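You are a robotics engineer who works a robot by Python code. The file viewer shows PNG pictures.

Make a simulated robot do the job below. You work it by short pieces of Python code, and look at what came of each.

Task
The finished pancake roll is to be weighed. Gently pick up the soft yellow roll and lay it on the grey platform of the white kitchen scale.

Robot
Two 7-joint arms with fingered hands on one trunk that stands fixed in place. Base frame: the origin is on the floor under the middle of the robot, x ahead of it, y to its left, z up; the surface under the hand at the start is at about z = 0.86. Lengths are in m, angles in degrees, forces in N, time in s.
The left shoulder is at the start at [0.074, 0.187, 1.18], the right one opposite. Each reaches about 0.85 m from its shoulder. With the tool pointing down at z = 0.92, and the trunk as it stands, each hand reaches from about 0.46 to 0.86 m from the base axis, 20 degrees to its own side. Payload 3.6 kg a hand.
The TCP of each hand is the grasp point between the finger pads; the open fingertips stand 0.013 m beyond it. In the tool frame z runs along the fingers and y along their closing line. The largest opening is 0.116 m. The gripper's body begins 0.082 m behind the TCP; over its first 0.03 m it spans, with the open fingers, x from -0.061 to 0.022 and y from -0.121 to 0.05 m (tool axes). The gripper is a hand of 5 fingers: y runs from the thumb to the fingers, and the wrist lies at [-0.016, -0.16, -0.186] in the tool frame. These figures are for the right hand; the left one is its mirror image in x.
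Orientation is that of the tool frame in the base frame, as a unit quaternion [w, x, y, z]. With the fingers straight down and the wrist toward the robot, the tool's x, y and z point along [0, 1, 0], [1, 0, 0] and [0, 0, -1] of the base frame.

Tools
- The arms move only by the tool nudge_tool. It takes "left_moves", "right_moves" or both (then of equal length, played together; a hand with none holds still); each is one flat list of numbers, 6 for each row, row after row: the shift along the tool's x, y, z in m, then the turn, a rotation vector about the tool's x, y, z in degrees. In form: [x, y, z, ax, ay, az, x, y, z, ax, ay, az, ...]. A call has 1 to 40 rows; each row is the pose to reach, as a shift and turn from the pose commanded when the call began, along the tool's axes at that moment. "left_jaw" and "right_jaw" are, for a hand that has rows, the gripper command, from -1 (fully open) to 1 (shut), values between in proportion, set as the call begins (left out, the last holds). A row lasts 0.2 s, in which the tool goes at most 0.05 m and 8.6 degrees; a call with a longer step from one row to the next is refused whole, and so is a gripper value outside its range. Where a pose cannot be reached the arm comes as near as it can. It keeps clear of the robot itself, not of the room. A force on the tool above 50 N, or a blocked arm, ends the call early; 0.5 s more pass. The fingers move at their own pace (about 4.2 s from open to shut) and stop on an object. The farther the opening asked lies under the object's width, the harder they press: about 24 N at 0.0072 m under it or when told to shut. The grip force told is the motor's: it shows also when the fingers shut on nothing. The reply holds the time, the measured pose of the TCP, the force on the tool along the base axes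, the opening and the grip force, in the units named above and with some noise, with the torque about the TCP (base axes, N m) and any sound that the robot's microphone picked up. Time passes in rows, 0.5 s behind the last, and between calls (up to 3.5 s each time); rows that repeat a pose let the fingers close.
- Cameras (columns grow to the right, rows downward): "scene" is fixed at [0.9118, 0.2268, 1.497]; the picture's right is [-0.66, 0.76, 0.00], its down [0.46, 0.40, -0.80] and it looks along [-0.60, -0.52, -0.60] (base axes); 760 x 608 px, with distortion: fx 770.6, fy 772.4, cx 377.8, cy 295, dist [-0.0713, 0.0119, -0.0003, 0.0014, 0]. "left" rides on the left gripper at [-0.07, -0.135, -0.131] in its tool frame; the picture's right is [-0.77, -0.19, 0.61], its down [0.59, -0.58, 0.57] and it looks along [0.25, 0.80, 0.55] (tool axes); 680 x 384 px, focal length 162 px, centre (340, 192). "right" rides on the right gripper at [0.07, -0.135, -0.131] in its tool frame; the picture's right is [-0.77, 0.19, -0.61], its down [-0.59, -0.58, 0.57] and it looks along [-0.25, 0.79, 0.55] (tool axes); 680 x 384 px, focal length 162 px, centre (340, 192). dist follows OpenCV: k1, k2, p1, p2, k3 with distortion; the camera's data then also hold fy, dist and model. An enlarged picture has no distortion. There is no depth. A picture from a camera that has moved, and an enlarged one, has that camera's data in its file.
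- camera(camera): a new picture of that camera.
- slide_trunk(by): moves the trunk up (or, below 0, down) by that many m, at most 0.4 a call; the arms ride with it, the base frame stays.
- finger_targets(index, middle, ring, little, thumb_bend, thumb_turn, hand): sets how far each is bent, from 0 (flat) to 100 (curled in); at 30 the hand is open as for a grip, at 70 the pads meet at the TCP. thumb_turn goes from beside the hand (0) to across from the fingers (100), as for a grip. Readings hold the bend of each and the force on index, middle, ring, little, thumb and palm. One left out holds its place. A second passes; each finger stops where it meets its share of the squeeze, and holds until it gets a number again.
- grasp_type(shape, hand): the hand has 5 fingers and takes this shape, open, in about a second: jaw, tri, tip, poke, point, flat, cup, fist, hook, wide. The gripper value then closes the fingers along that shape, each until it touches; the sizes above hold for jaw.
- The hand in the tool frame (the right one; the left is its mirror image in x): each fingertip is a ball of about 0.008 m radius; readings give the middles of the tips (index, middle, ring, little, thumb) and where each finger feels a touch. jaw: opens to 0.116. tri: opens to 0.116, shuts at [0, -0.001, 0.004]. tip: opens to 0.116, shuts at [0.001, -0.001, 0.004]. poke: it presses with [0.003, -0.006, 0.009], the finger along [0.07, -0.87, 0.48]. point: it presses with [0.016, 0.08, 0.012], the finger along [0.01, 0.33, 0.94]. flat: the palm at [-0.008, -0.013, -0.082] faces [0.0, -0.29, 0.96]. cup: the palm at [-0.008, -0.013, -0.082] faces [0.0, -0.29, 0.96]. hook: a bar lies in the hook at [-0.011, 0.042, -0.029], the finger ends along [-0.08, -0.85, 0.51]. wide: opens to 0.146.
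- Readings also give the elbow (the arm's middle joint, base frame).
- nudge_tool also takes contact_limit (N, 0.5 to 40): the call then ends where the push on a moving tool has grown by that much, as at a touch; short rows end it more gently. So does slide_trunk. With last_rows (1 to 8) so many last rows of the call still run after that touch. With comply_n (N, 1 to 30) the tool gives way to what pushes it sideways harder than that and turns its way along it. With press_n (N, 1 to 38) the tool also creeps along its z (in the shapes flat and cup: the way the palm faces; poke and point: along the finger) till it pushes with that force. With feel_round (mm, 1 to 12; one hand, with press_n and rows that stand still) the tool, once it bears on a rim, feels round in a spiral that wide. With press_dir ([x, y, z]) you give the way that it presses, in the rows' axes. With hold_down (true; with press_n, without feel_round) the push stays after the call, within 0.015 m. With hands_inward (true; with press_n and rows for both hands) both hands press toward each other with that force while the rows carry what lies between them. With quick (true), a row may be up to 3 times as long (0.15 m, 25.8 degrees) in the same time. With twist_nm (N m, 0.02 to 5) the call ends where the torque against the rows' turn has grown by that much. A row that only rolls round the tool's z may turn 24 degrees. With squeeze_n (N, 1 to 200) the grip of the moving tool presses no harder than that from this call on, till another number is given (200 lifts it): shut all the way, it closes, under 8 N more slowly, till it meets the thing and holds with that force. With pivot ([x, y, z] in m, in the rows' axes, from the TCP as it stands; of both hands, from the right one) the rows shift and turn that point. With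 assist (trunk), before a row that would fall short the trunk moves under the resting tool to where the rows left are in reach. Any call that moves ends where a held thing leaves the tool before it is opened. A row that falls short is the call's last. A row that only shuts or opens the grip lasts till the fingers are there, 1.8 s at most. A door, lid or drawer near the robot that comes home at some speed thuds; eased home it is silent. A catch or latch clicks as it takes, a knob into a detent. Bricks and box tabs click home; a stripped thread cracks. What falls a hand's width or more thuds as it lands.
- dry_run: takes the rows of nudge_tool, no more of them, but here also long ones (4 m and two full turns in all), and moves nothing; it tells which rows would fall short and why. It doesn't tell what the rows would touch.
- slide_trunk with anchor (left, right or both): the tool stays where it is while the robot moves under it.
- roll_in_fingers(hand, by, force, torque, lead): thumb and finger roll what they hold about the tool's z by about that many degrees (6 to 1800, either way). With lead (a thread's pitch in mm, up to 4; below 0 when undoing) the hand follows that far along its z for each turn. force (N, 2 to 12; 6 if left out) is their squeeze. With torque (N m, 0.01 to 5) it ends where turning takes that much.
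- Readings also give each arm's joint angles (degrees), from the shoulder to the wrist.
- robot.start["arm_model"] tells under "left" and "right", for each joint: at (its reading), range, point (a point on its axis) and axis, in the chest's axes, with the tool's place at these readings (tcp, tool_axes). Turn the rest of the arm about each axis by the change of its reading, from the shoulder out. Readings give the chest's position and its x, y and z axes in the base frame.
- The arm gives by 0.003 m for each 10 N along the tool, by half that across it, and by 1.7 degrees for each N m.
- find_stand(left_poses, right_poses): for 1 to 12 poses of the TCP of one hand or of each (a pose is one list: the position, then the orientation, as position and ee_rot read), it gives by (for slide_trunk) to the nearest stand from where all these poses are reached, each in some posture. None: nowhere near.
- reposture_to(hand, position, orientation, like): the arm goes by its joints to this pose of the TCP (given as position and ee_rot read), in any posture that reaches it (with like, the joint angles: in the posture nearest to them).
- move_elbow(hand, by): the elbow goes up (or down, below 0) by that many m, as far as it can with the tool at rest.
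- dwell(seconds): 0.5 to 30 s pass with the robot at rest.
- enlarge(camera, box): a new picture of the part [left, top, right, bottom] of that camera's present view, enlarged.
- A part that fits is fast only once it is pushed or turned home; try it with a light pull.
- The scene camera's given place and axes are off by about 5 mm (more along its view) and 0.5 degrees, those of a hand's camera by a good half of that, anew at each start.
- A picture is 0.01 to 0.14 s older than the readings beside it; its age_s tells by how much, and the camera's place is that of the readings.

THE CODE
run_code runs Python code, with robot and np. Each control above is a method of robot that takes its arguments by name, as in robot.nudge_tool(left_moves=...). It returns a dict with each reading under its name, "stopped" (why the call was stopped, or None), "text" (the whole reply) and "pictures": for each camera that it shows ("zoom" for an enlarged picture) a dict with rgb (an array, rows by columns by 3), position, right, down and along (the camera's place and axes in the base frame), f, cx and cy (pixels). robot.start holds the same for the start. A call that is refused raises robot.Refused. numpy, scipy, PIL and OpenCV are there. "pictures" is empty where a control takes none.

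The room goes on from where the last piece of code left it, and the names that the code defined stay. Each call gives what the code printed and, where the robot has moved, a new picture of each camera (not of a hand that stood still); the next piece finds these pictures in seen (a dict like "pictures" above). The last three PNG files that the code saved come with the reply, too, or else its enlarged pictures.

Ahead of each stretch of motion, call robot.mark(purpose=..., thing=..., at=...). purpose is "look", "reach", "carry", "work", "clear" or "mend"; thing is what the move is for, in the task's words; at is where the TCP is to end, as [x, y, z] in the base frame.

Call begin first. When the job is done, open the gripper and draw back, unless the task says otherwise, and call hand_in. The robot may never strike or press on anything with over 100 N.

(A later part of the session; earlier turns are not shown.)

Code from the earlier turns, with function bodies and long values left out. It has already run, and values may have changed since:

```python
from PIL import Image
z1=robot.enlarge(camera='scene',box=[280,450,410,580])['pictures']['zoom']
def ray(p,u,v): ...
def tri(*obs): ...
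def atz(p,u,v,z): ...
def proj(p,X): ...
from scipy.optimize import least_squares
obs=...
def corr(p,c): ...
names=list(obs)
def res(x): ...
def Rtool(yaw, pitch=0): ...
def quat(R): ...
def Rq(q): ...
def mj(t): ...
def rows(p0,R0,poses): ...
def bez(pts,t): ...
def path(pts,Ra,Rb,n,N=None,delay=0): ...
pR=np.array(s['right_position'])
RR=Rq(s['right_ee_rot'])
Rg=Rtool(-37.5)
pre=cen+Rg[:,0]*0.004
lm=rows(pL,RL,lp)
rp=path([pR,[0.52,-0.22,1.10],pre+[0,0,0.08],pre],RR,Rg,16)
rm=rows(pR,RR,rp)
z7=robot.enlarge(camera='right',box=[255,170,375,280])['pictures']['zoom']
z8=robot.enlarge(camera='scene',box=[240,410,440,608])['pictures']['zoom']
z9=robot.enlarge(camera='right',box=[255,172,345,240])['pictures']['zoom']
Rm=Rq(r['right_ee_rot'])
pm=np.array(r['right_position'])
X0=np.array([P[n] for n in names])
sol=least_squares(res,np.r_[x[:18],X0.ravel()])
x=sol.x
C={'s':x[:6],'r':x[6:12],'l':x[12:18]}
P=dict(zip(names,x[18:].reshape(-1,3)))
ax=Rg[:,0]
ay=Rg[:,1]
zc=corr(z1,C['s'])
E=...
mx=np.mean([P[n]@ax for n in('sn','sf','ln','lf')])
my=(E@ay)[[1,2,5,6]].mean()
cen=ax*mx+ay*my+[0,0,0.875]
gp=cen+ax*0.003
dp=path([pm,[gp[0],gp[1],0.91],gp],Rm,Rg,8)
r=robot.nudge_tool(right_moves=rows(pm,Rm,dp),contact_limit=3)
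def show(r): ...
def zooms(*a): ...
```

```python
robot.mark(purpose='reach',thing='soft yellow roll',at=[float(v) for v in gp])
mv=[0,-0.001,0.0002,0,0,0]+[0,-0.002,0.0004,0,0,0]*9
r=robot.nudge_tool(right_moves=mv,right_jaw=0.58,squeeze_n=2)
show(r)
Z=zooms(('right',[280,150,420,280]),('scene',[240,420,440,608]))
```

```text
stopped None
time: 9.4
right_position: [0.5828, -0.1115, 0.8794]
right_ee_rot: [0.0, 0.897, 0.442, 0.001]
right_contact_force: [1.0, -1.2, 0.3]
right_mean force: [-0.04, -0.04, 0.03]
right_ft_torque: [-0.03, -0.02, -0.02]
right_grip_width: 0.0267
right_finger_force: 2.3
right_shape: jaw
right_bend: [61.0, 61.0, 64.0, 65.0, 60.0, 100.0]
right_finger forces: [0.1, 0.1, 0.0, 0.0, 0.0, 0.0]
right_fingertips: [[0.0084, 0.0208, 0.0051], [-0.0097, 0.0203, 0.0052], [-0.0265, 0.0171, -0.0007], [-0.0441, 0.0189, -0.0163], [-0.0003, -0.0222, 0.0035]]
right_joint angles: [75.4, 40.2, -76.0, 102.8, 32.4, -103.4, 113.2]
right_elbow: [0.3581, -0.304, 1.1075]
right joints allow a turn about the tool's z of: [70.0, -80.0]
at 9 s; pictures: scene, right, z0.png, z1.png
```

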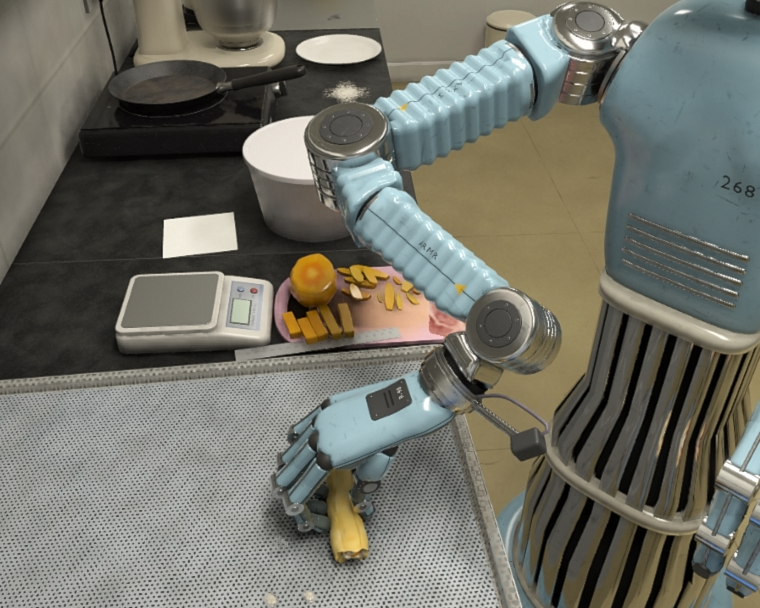

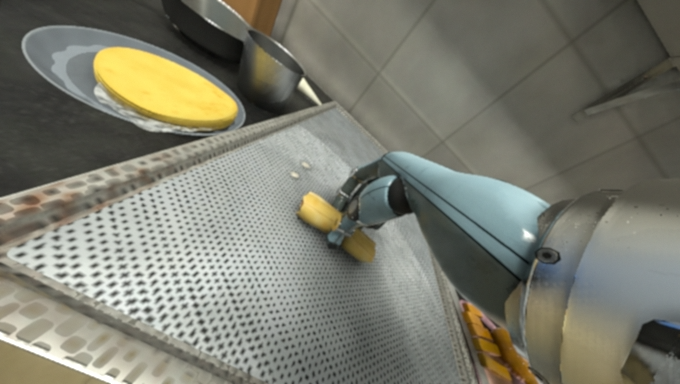

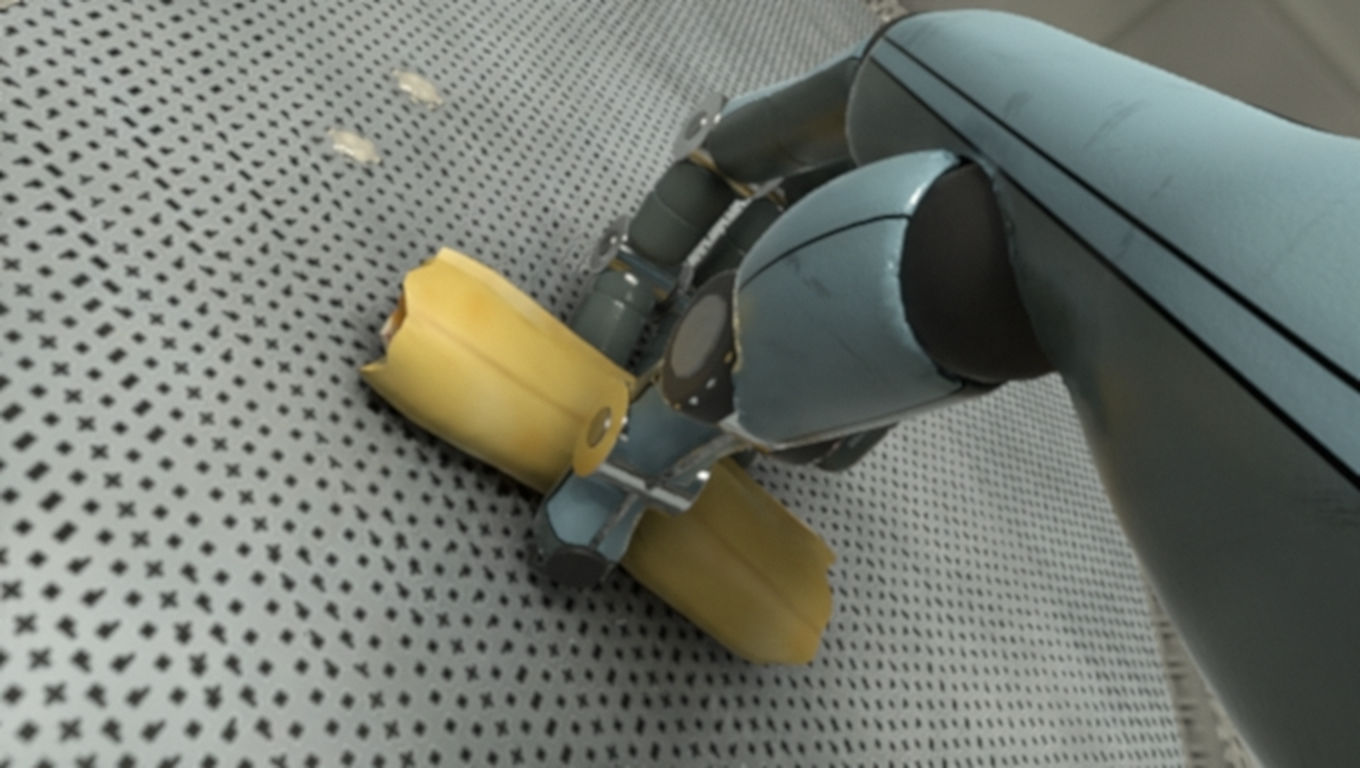

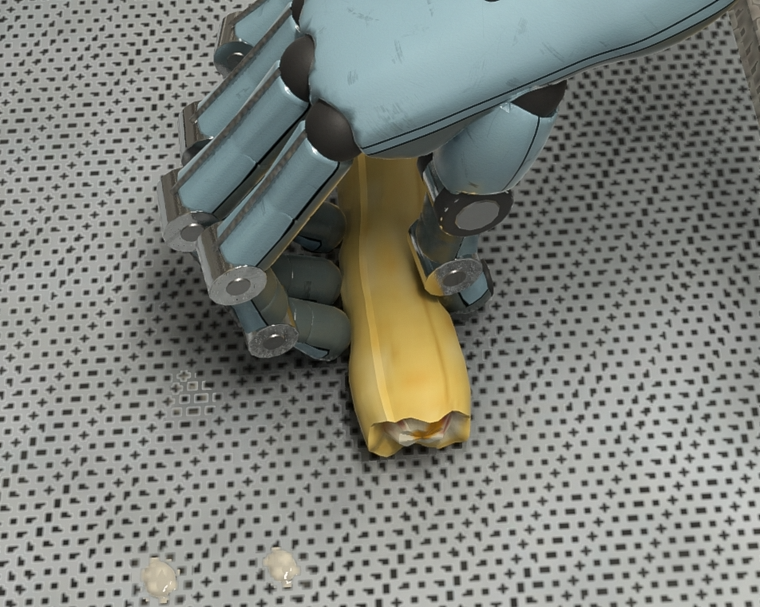

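```python
pc=np.array([0.583,-0.1118,0.8792])
up=np.array([0.580,-0.128,0.95])
robot.mark(purpose='carry',thing='soft yellow roll',at=[float(v) for v in up])
r=robot.nudge_tool(right_moves=rows(pc,Rg,path([pc,pc+[0,0,0.055],up],Rg,Rg,8)))
show(r)
Z=zooms(('right',[280,150,420,280]),('scene',[230,380,430,560]),('left',[500,110,660,230]))
```

```text
stopped None
time: 11.4
right_position: [0.5805, -0.1271, 0.9501]
right_ee_rot: [0.0, 0.897, 0.442, 0.001]
right_contact_force: [-0.8, -0.8, -0.7]
right_ft_torque: [0.01, 0.02, 0.0]
right_grip_width: 0.0266
right_finger_force: 1.4
right_shape: jaw
right_bend: [61.0, 61.0, 64.0, 65.0, 60.0, 100.0]
right_finger forces: [0.0, 0.1, 0.1, 0.0, 0.0, 0.1]
right_fingertips: [[0.0084, 0.0208, 0.0051], [-0.0097, 0.0203, 0.0052], [-0.0265, 0.0171, -0.0007], [-0.0435, 0.0177, -0.0154], [-0.0003, -0.0222, 0.0035]]
right_joint angles: [80.4, 45.8, -70.7, 108.5, 39.2, -107.9, 109.4]
right_elbow: [0.3564, -0.3193, 1.1464]
right joints allow a turn about the tool's z of: [70.0, -70.0]
at 11 s; pictures: scene, right, z0.png, z1.png, z2.png
```

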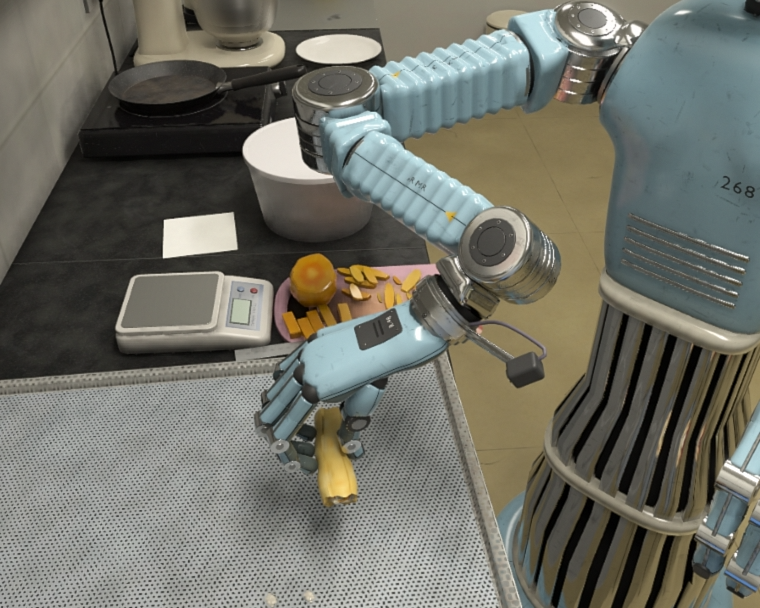

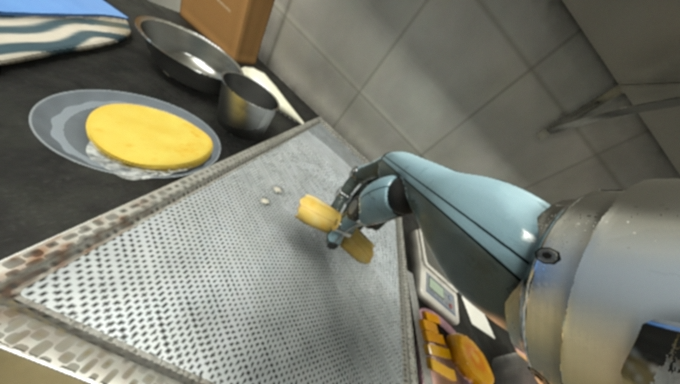

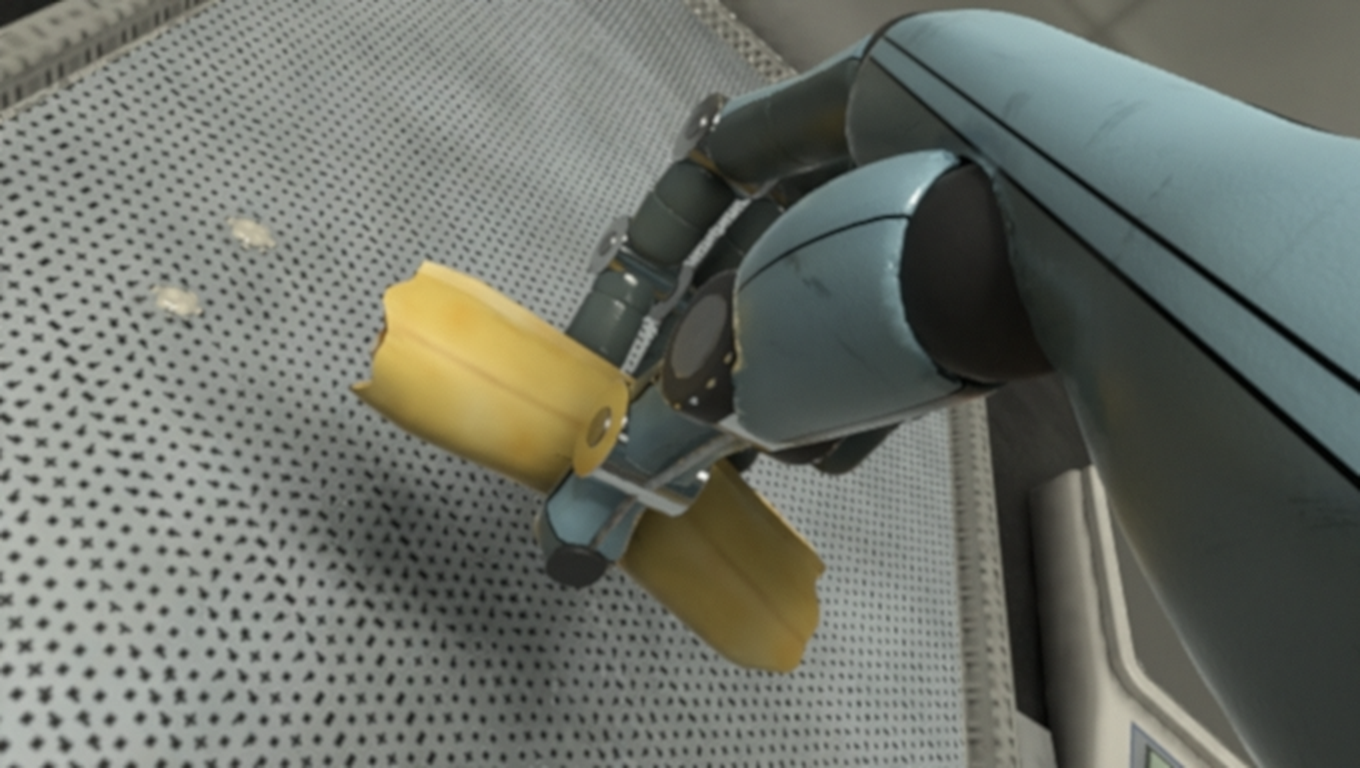

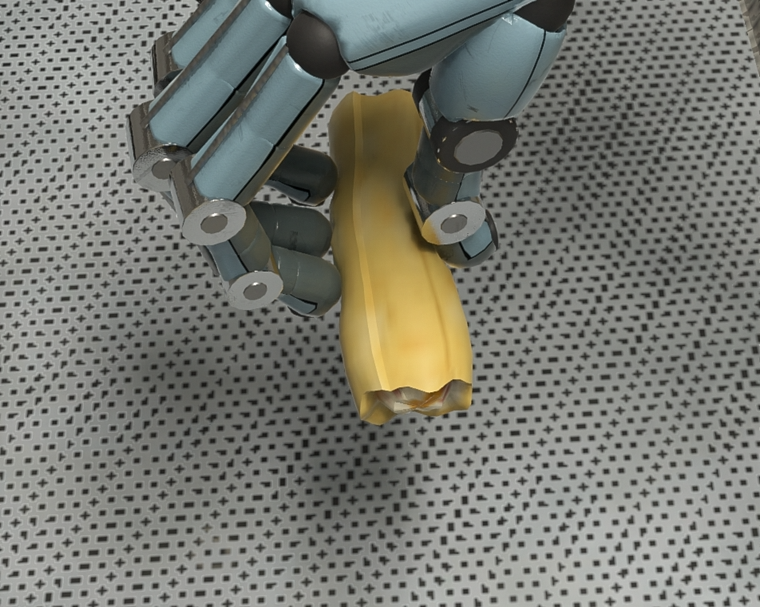

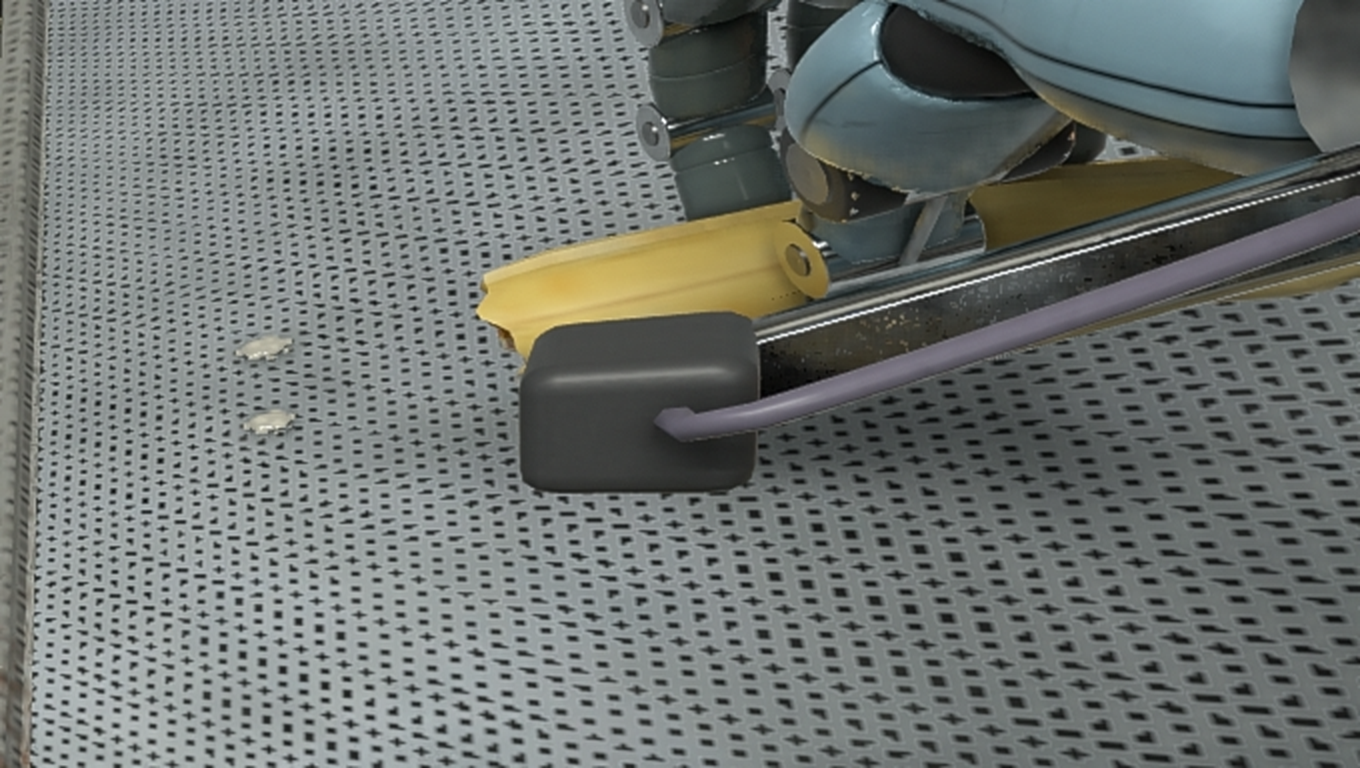

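```python
pcen=(P['c2']+P['c3'])/2;print(pcen)
Rp=Rtool(0)
ov=np.array([pcen[0],pcen[1]+0.004,0.942])
cp=path([up,[0.57,-0.25,0.985],[0.505,-0.47,0.99],ov],Rg,Rp,20)
rm=rows(up,Rg,cp)
t=robot.dry_run(right_moves=rm+rows(up,Rg,[(ov-[0,0,0.027],Rp)]))['text'];print(t)
assert t.startswith('every row')
robot.mark(purpose='carry',thing='soft yellow roll',at=[float(v) for v in ov])
r=robot.nudge_tool(right_moves=rm)
show(r)
Z=zooms(('right',[260,150,440,310]),('scene',[90,190,290,370]))
```

```text
[ 0.5007 -0.4905  0.9047]
every row is in reach
right fingertips at the last pose, as now bent (base frame): [[0.522, -0.477, 0.909], [0.522, -0.496, 0.909], [0.518, -0.513, 0.914], [0.519, -0.53, 0.93], [0.479, -0.487, 0.91]]
stopped None
time: 15.7
right_position: [0.4995, -0.4874, 0.9393]
right_ee_rot: [-0.002, 0.708, 0.707, 0.003]
right_contact_force: [0.1, 0.3, -0.3]
right_ft_torque: [0.0, -0.04, 0.0]
right_grip_width: 0.0267
right_finger_force: 2.1
right_shape: jaw
right_bend: [61.0, 61.0, 64.0, 65.0, 60.0, 100.0]
right_finger forces: [0.0, 0.1, 0.0, 0.0, 0.1, 0.0]
right_fingertips: [[0.0084, 0.0208, 0.0051], [-0.0097, 0.0203, 0.0052], [-0.0265, 0.0171, -0.0007], [-0.0435, 0.0177, -0.0154], [-0.0003, -0.0222, 0.0035]]
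right_joint angles: [53.7, 112.0, -75.9, 104.0, 96.2, -11.7, 11.5]
right_elbow: [0.085, -0.4864, 1.2655]
right joints allow a turn about the tool's z of: [0.0, 0.0]
at 16 s; pictures: scene, right, z0.png, z1.png
```

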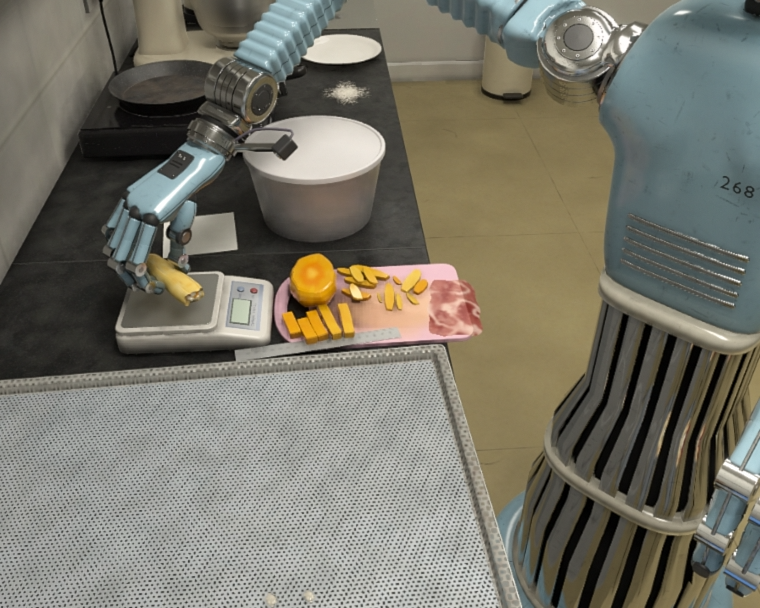

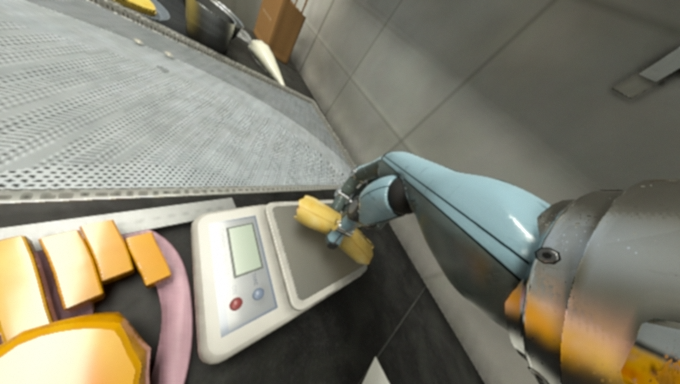

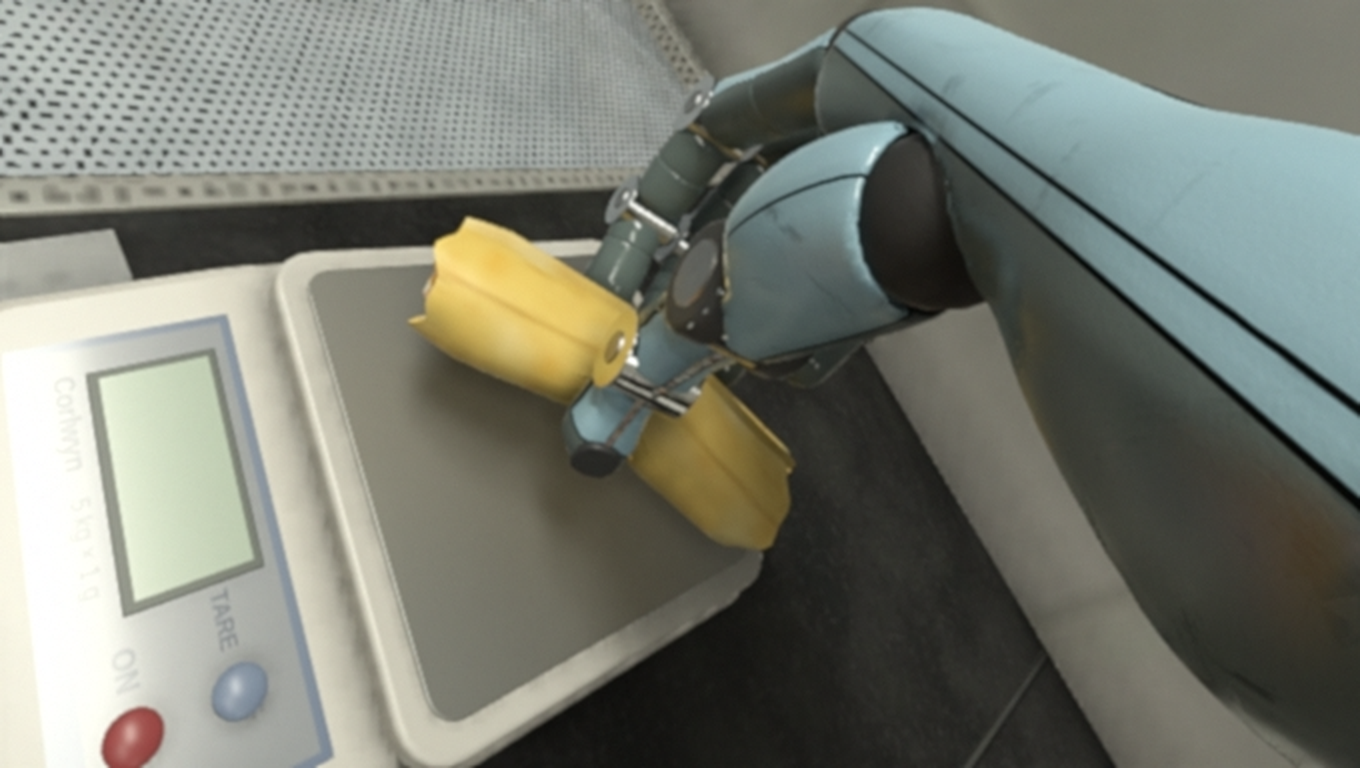

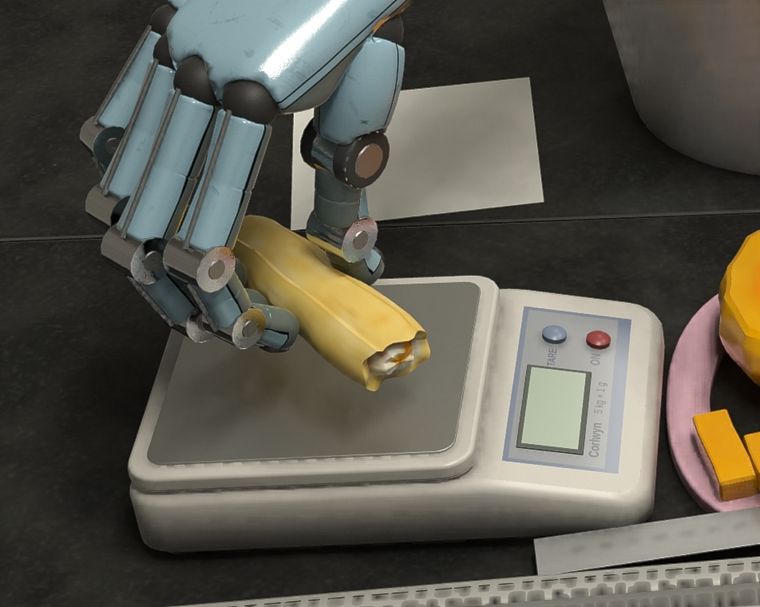

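```python
zr=Z[0]
for n in['red','blue','c1','c2','c3','l1','l2']:print(n,proj(corr(zr,C['r']),P[n])*2)
for n,uv in {'red':(133,738),'blue':(239,690),'c1':(314,277),'c3':(448,720),'l1':(86,374),'l2':(262,567)}.items():
    obs[n].append(('r',zr,uv[0]/2,uv[1]/2))
sol=least_squares(res,np.r_[x[:18],np.array([P[n] for n in names]).ravel()])
x=sol.x;C={'s':x[:6],'r':x[6:12],'l':x[12:18]};P=dict(zip(names,x[18:].reshape(-1,3)))
for n in P:print(n,P[n])
print(sol.cost,C)
print('centre',(P['c2']+P['c3'])/2)
print('roll end',tri((corr(zr,C['r']),468/2,220/2),(corr(Z[1],C['s']),372,354)))
rr=robot.camera(camera='right');print({k:v for k,v in rr.items() if k.startswith('right_p')},rr['pictures']['right']['position'],zr['position'])
```

```text
red [139.65  730.999]
blue [246.4354 681.7786]
c1 [312.5647 269.37  ]
c2 [612.2744 249.8428]
c3 [447.2664 719.0911]
l1 [ 91.7176 364.788 ]
l2 [267.4534 563.7049]
b1 [ 0.664  -0.0799  0.8648]
b2 [ 0.689  -0.1034  0.8648]
b3 [ 0.6419 -0.1411  0.8644]
sn [ 0.6184 -0.0784  0.8861]
sf [ 0.5546 -0.1617  0.8856]
ln [ 0.6049 -0.0677  0.8852]
lf [ 0.5401 -0.1507  0.8847]
red [ 0.4047 -0.4393  0.8891]
blue [ 0.4164 -0.4511  0.893 ]
c1 [ 0.4984 -0.4156  0.9024]
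c2 [ 0.5755 -0.4919  0.9035]
c3 [ 0.4236 -0.4892  0.9034]
l1 [ 0.4567 -0.3904  0.8879]
l2 [ 0.4373 -0.4433  0.892 ]
20.246500888531948 {'s': array([ 0.002 , -0.0032,  0.0003, -0.006 ,  0.0002,  0.0006]), 'r': array([ 0.0003, -0.0006,  0.0001,  0.0037, -0.0007, -0.0018]), 'l': array([-0.001 ,  0.0017, -0.0002,  0.0047,  0.0039, -0.0031])}
centre [ 0.4995 -0.4906  0.9035]
roll end (array([ 0.5079, -0.4376,  0.9406]), array([0.0006, 0.0006]))
{} [ 0.3657 -0.4185  1.0726] [ 0.3657 -0.4185  1.0726]
at 16 s; pictures: none, as the robot has not moved
```

```python
dn=ov+[-0.0005,0,-0.0218]
robot.mark(purpose='carry',thing='soft yellow roll',at=[0.4995,-0.487,0.919])
r=robot.nudge_tool(right_moves=rows(ov,Rp,path([ov,dn],Rp,Rp,7)),contact_limit=2)
show(r)
Z=zooms(('right',[280,150,420,280]),('scene',[90,190,290,370]))
print(Z[0]['position'])
```

```text
stopped None
time: 17.5
right_position: [0.5009, -0.4885, 0.9192]
right_ee_rot: [-0.002, 0.708, 0.706, 0.003]
right_contact_force: [0.2, -1.1, -0.7]
right_ft_torque: [-0.01, 0.01, 0.01]
right_grip_width: 0.0267
right_finger_force: 2.0
right_shape: jaw
right_bend: [61.0, 61.0, 64.0, 65.0, 60.0, 100.0]
right_finger forces: [0.0, 0.1, 0.0, 0.0, 0.1, 0.0]
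right_fingertips: [[0.0084, 0.0208, 0.0051], [-0.0097, 0.0203, 0.0052], [-0.0262, 0.0158, 0.0003], [-0.0435, 0.0177, -0.0154], [-0.0003, -0.0222, 0.0035]]
right_joint angles: [51.8, 109.8, -76.7, 103.0, 88.9, -9.2, 17.8]
right_elbow: [0.0932, -0.4887, 1.2547]
right joints allow a turn about the tool's z of: [0.0, 0.0]
[ 0.3683 -0.4192  1.0501]
at 17 s; pictures: scene, right, z0.png, z1.png
```

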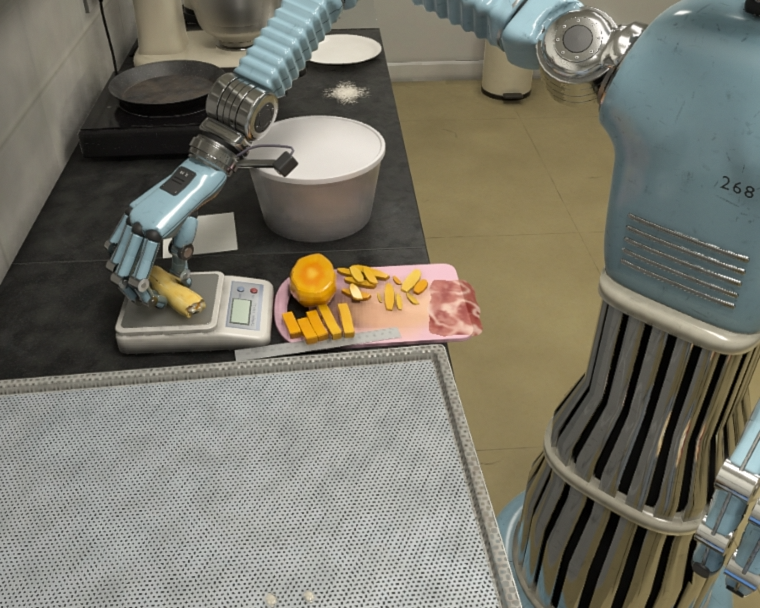

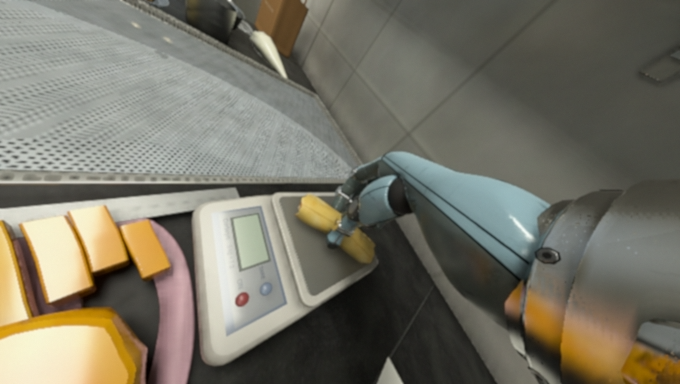

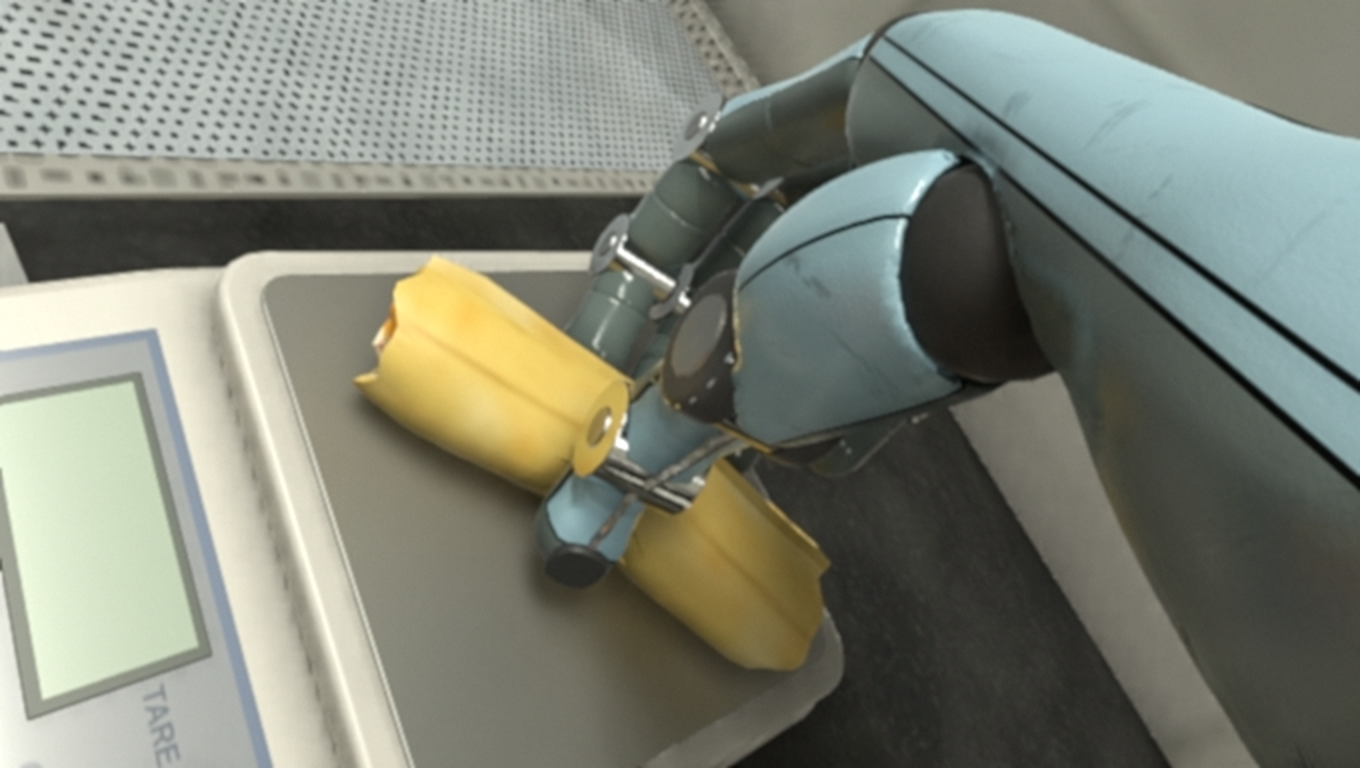

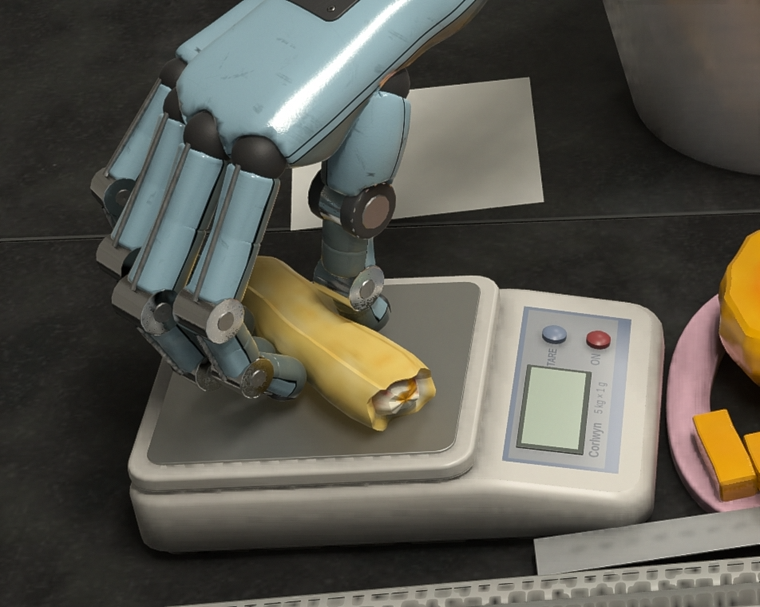

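```python
end=dn+[-0.03,0.01,0.15]
robot.mark(purpose='clear',thing='soft yellow roll',at=[float(v) for v in end])
r=robot.nudge_tool(right_moves=[0,0,0,0,0,0],right_jaw=-0.15)
show(r)
if r['right_grip_width']>0.055:
    r=robot.nudge_tool(right_moves=rows(dn,Rp,path([dn,dn+[0,0,0.09],end],Rp,Rp,9)))
    show(r)
Z=zooms(('right',[220,170,400,330]),('scene',[100,240,300,380]))
```

```text
stopped None
time: 18.5
right_position: [0.5003, -0.4879, 0.9183]
right_ee_rot: [-0.002, 0.708, 0.707, 0.003]
right_contact_force: [-0.3, -0.7, -0.2]
right_mean force: [-0.1, -0.06, -0.17]
right_ft_torque: [0.04, -0.01, -0.02]
right_grip_width: 0.0653
right_finger_force: 0.1
right_shape: jaw
right_bend: [47.0, 47.0, 47.0, 47.0, 48.0, 99.0]
right_finger forces: [0.0, 0.0, 0.0, 0.0, 0.1, 0.1]
right_fingertips: [[0.0088, 0.04, 0.0052], [-0.0092, 0.0413, 0.0049], [-0.0272, 0.0406, -0.0017], [-0.0441, 0.0443, -0.0172], [-0.0001, -0.041, 0.0048]]
right_joint angles: [51.7, 109.8, -76.7, 103.1, 88.4, -9.1, 18.4]
right_elbow: [0.0932, -0.4887, 1.2547]
right joints allow a turn about the tool's z of: [0.0, 0.0]
stopped None
time: 20.7
right_position: [0.4689, -0.4786, 1.0682]
right_ee_rot: [0.0, 0.706, 0.709, 0.003]
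right_contact_force: [0.0, -0.3, 0.0]
right_ft_torque: [0.0, -0.02, -0.02]
right_grip_width: 0.0654
right_finger_force: 0.1
right_shape: jaw
right_bend: [47.0, 47.0, 47.0, 47.0, 48.0, 99.0]
right_finger forces: [0.0, 0.0, 0.0, 0.0, 0.0, 0.1]
right_fingertips: [[0.0088, 0.04, 0.0052], [-0.0092, 0.0413, 0.0049], [-0.0285, 0.0425, -0.0007], [-0.0441, 0.0443, -0.0172], [-0.0001, -0.041, 0.0048]]
right_joint angles: [66.5, 125.2, -71.1, 109.1, 113.3, -29.6, -0.3]
right_elbow: [0.0239, -0.4708, 1.3042]
right joints allow a turn about the tool's z of: [0.0, 0.0]
at 21 s; pictures: scene, right, z0.png, z1.png
```

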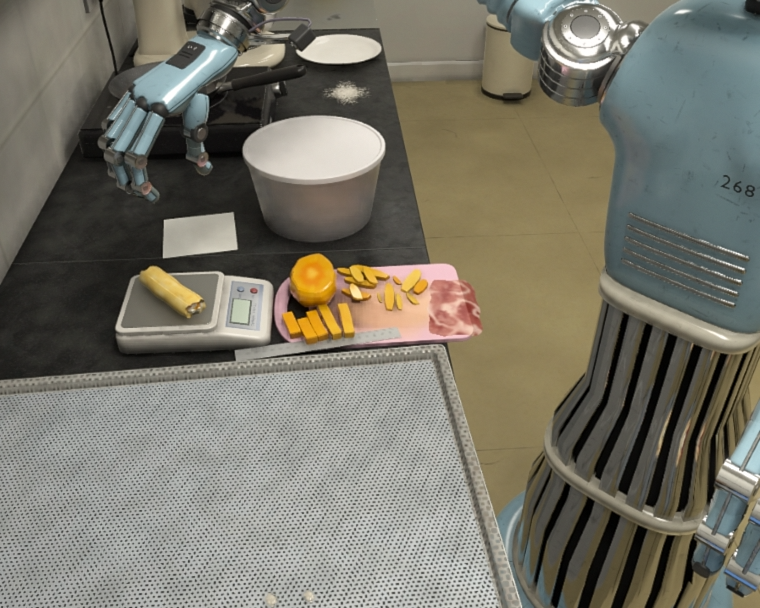

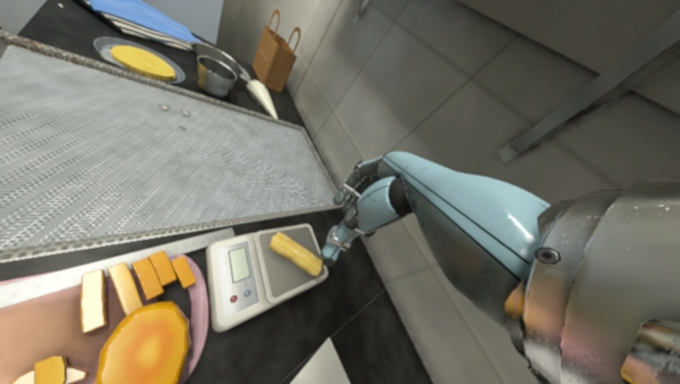

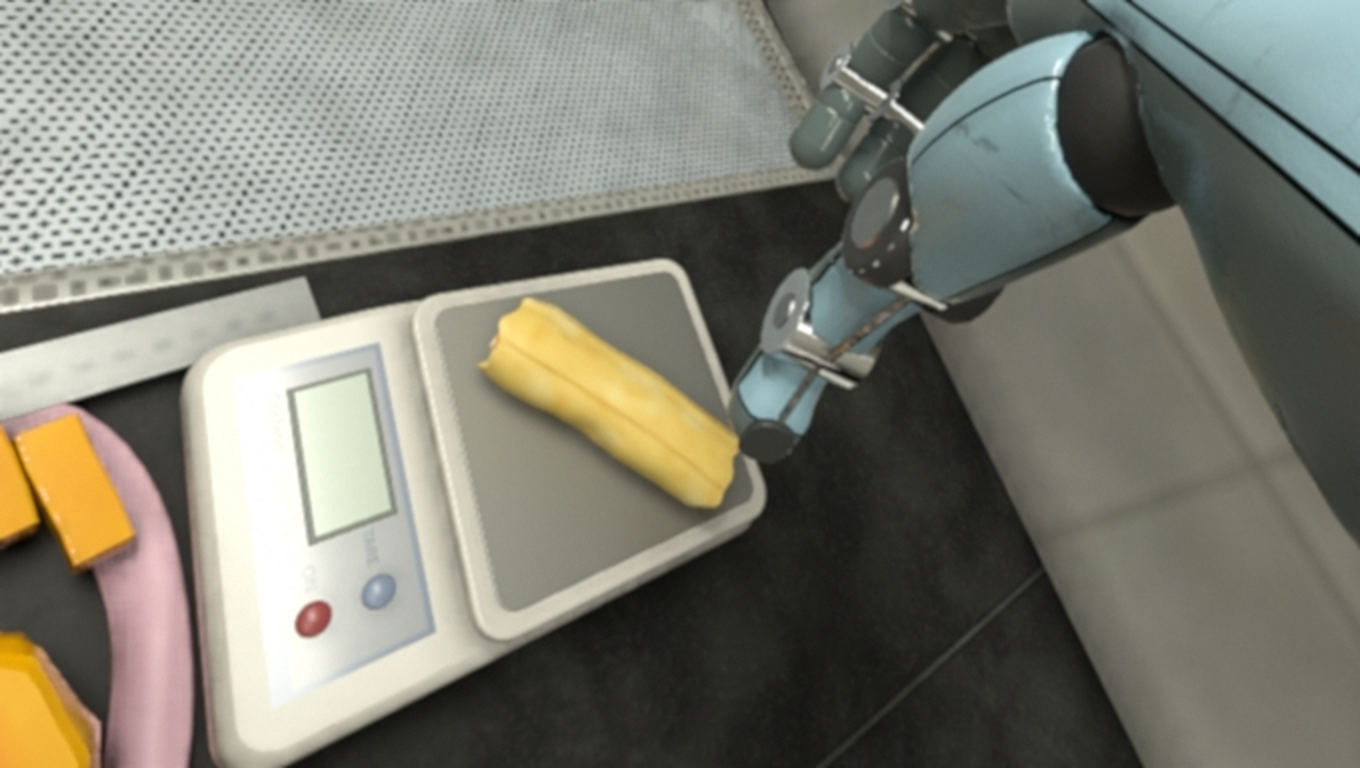

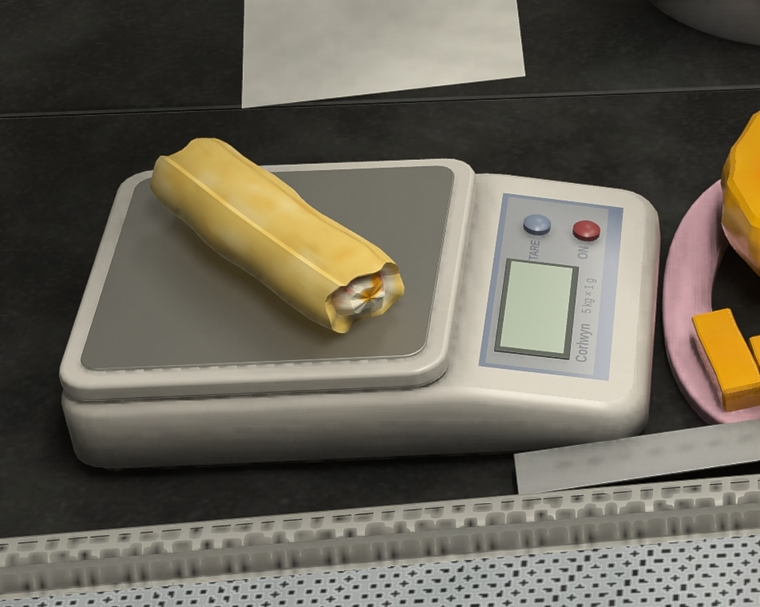

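Request:
hand_in()

```text
Handed in.
```

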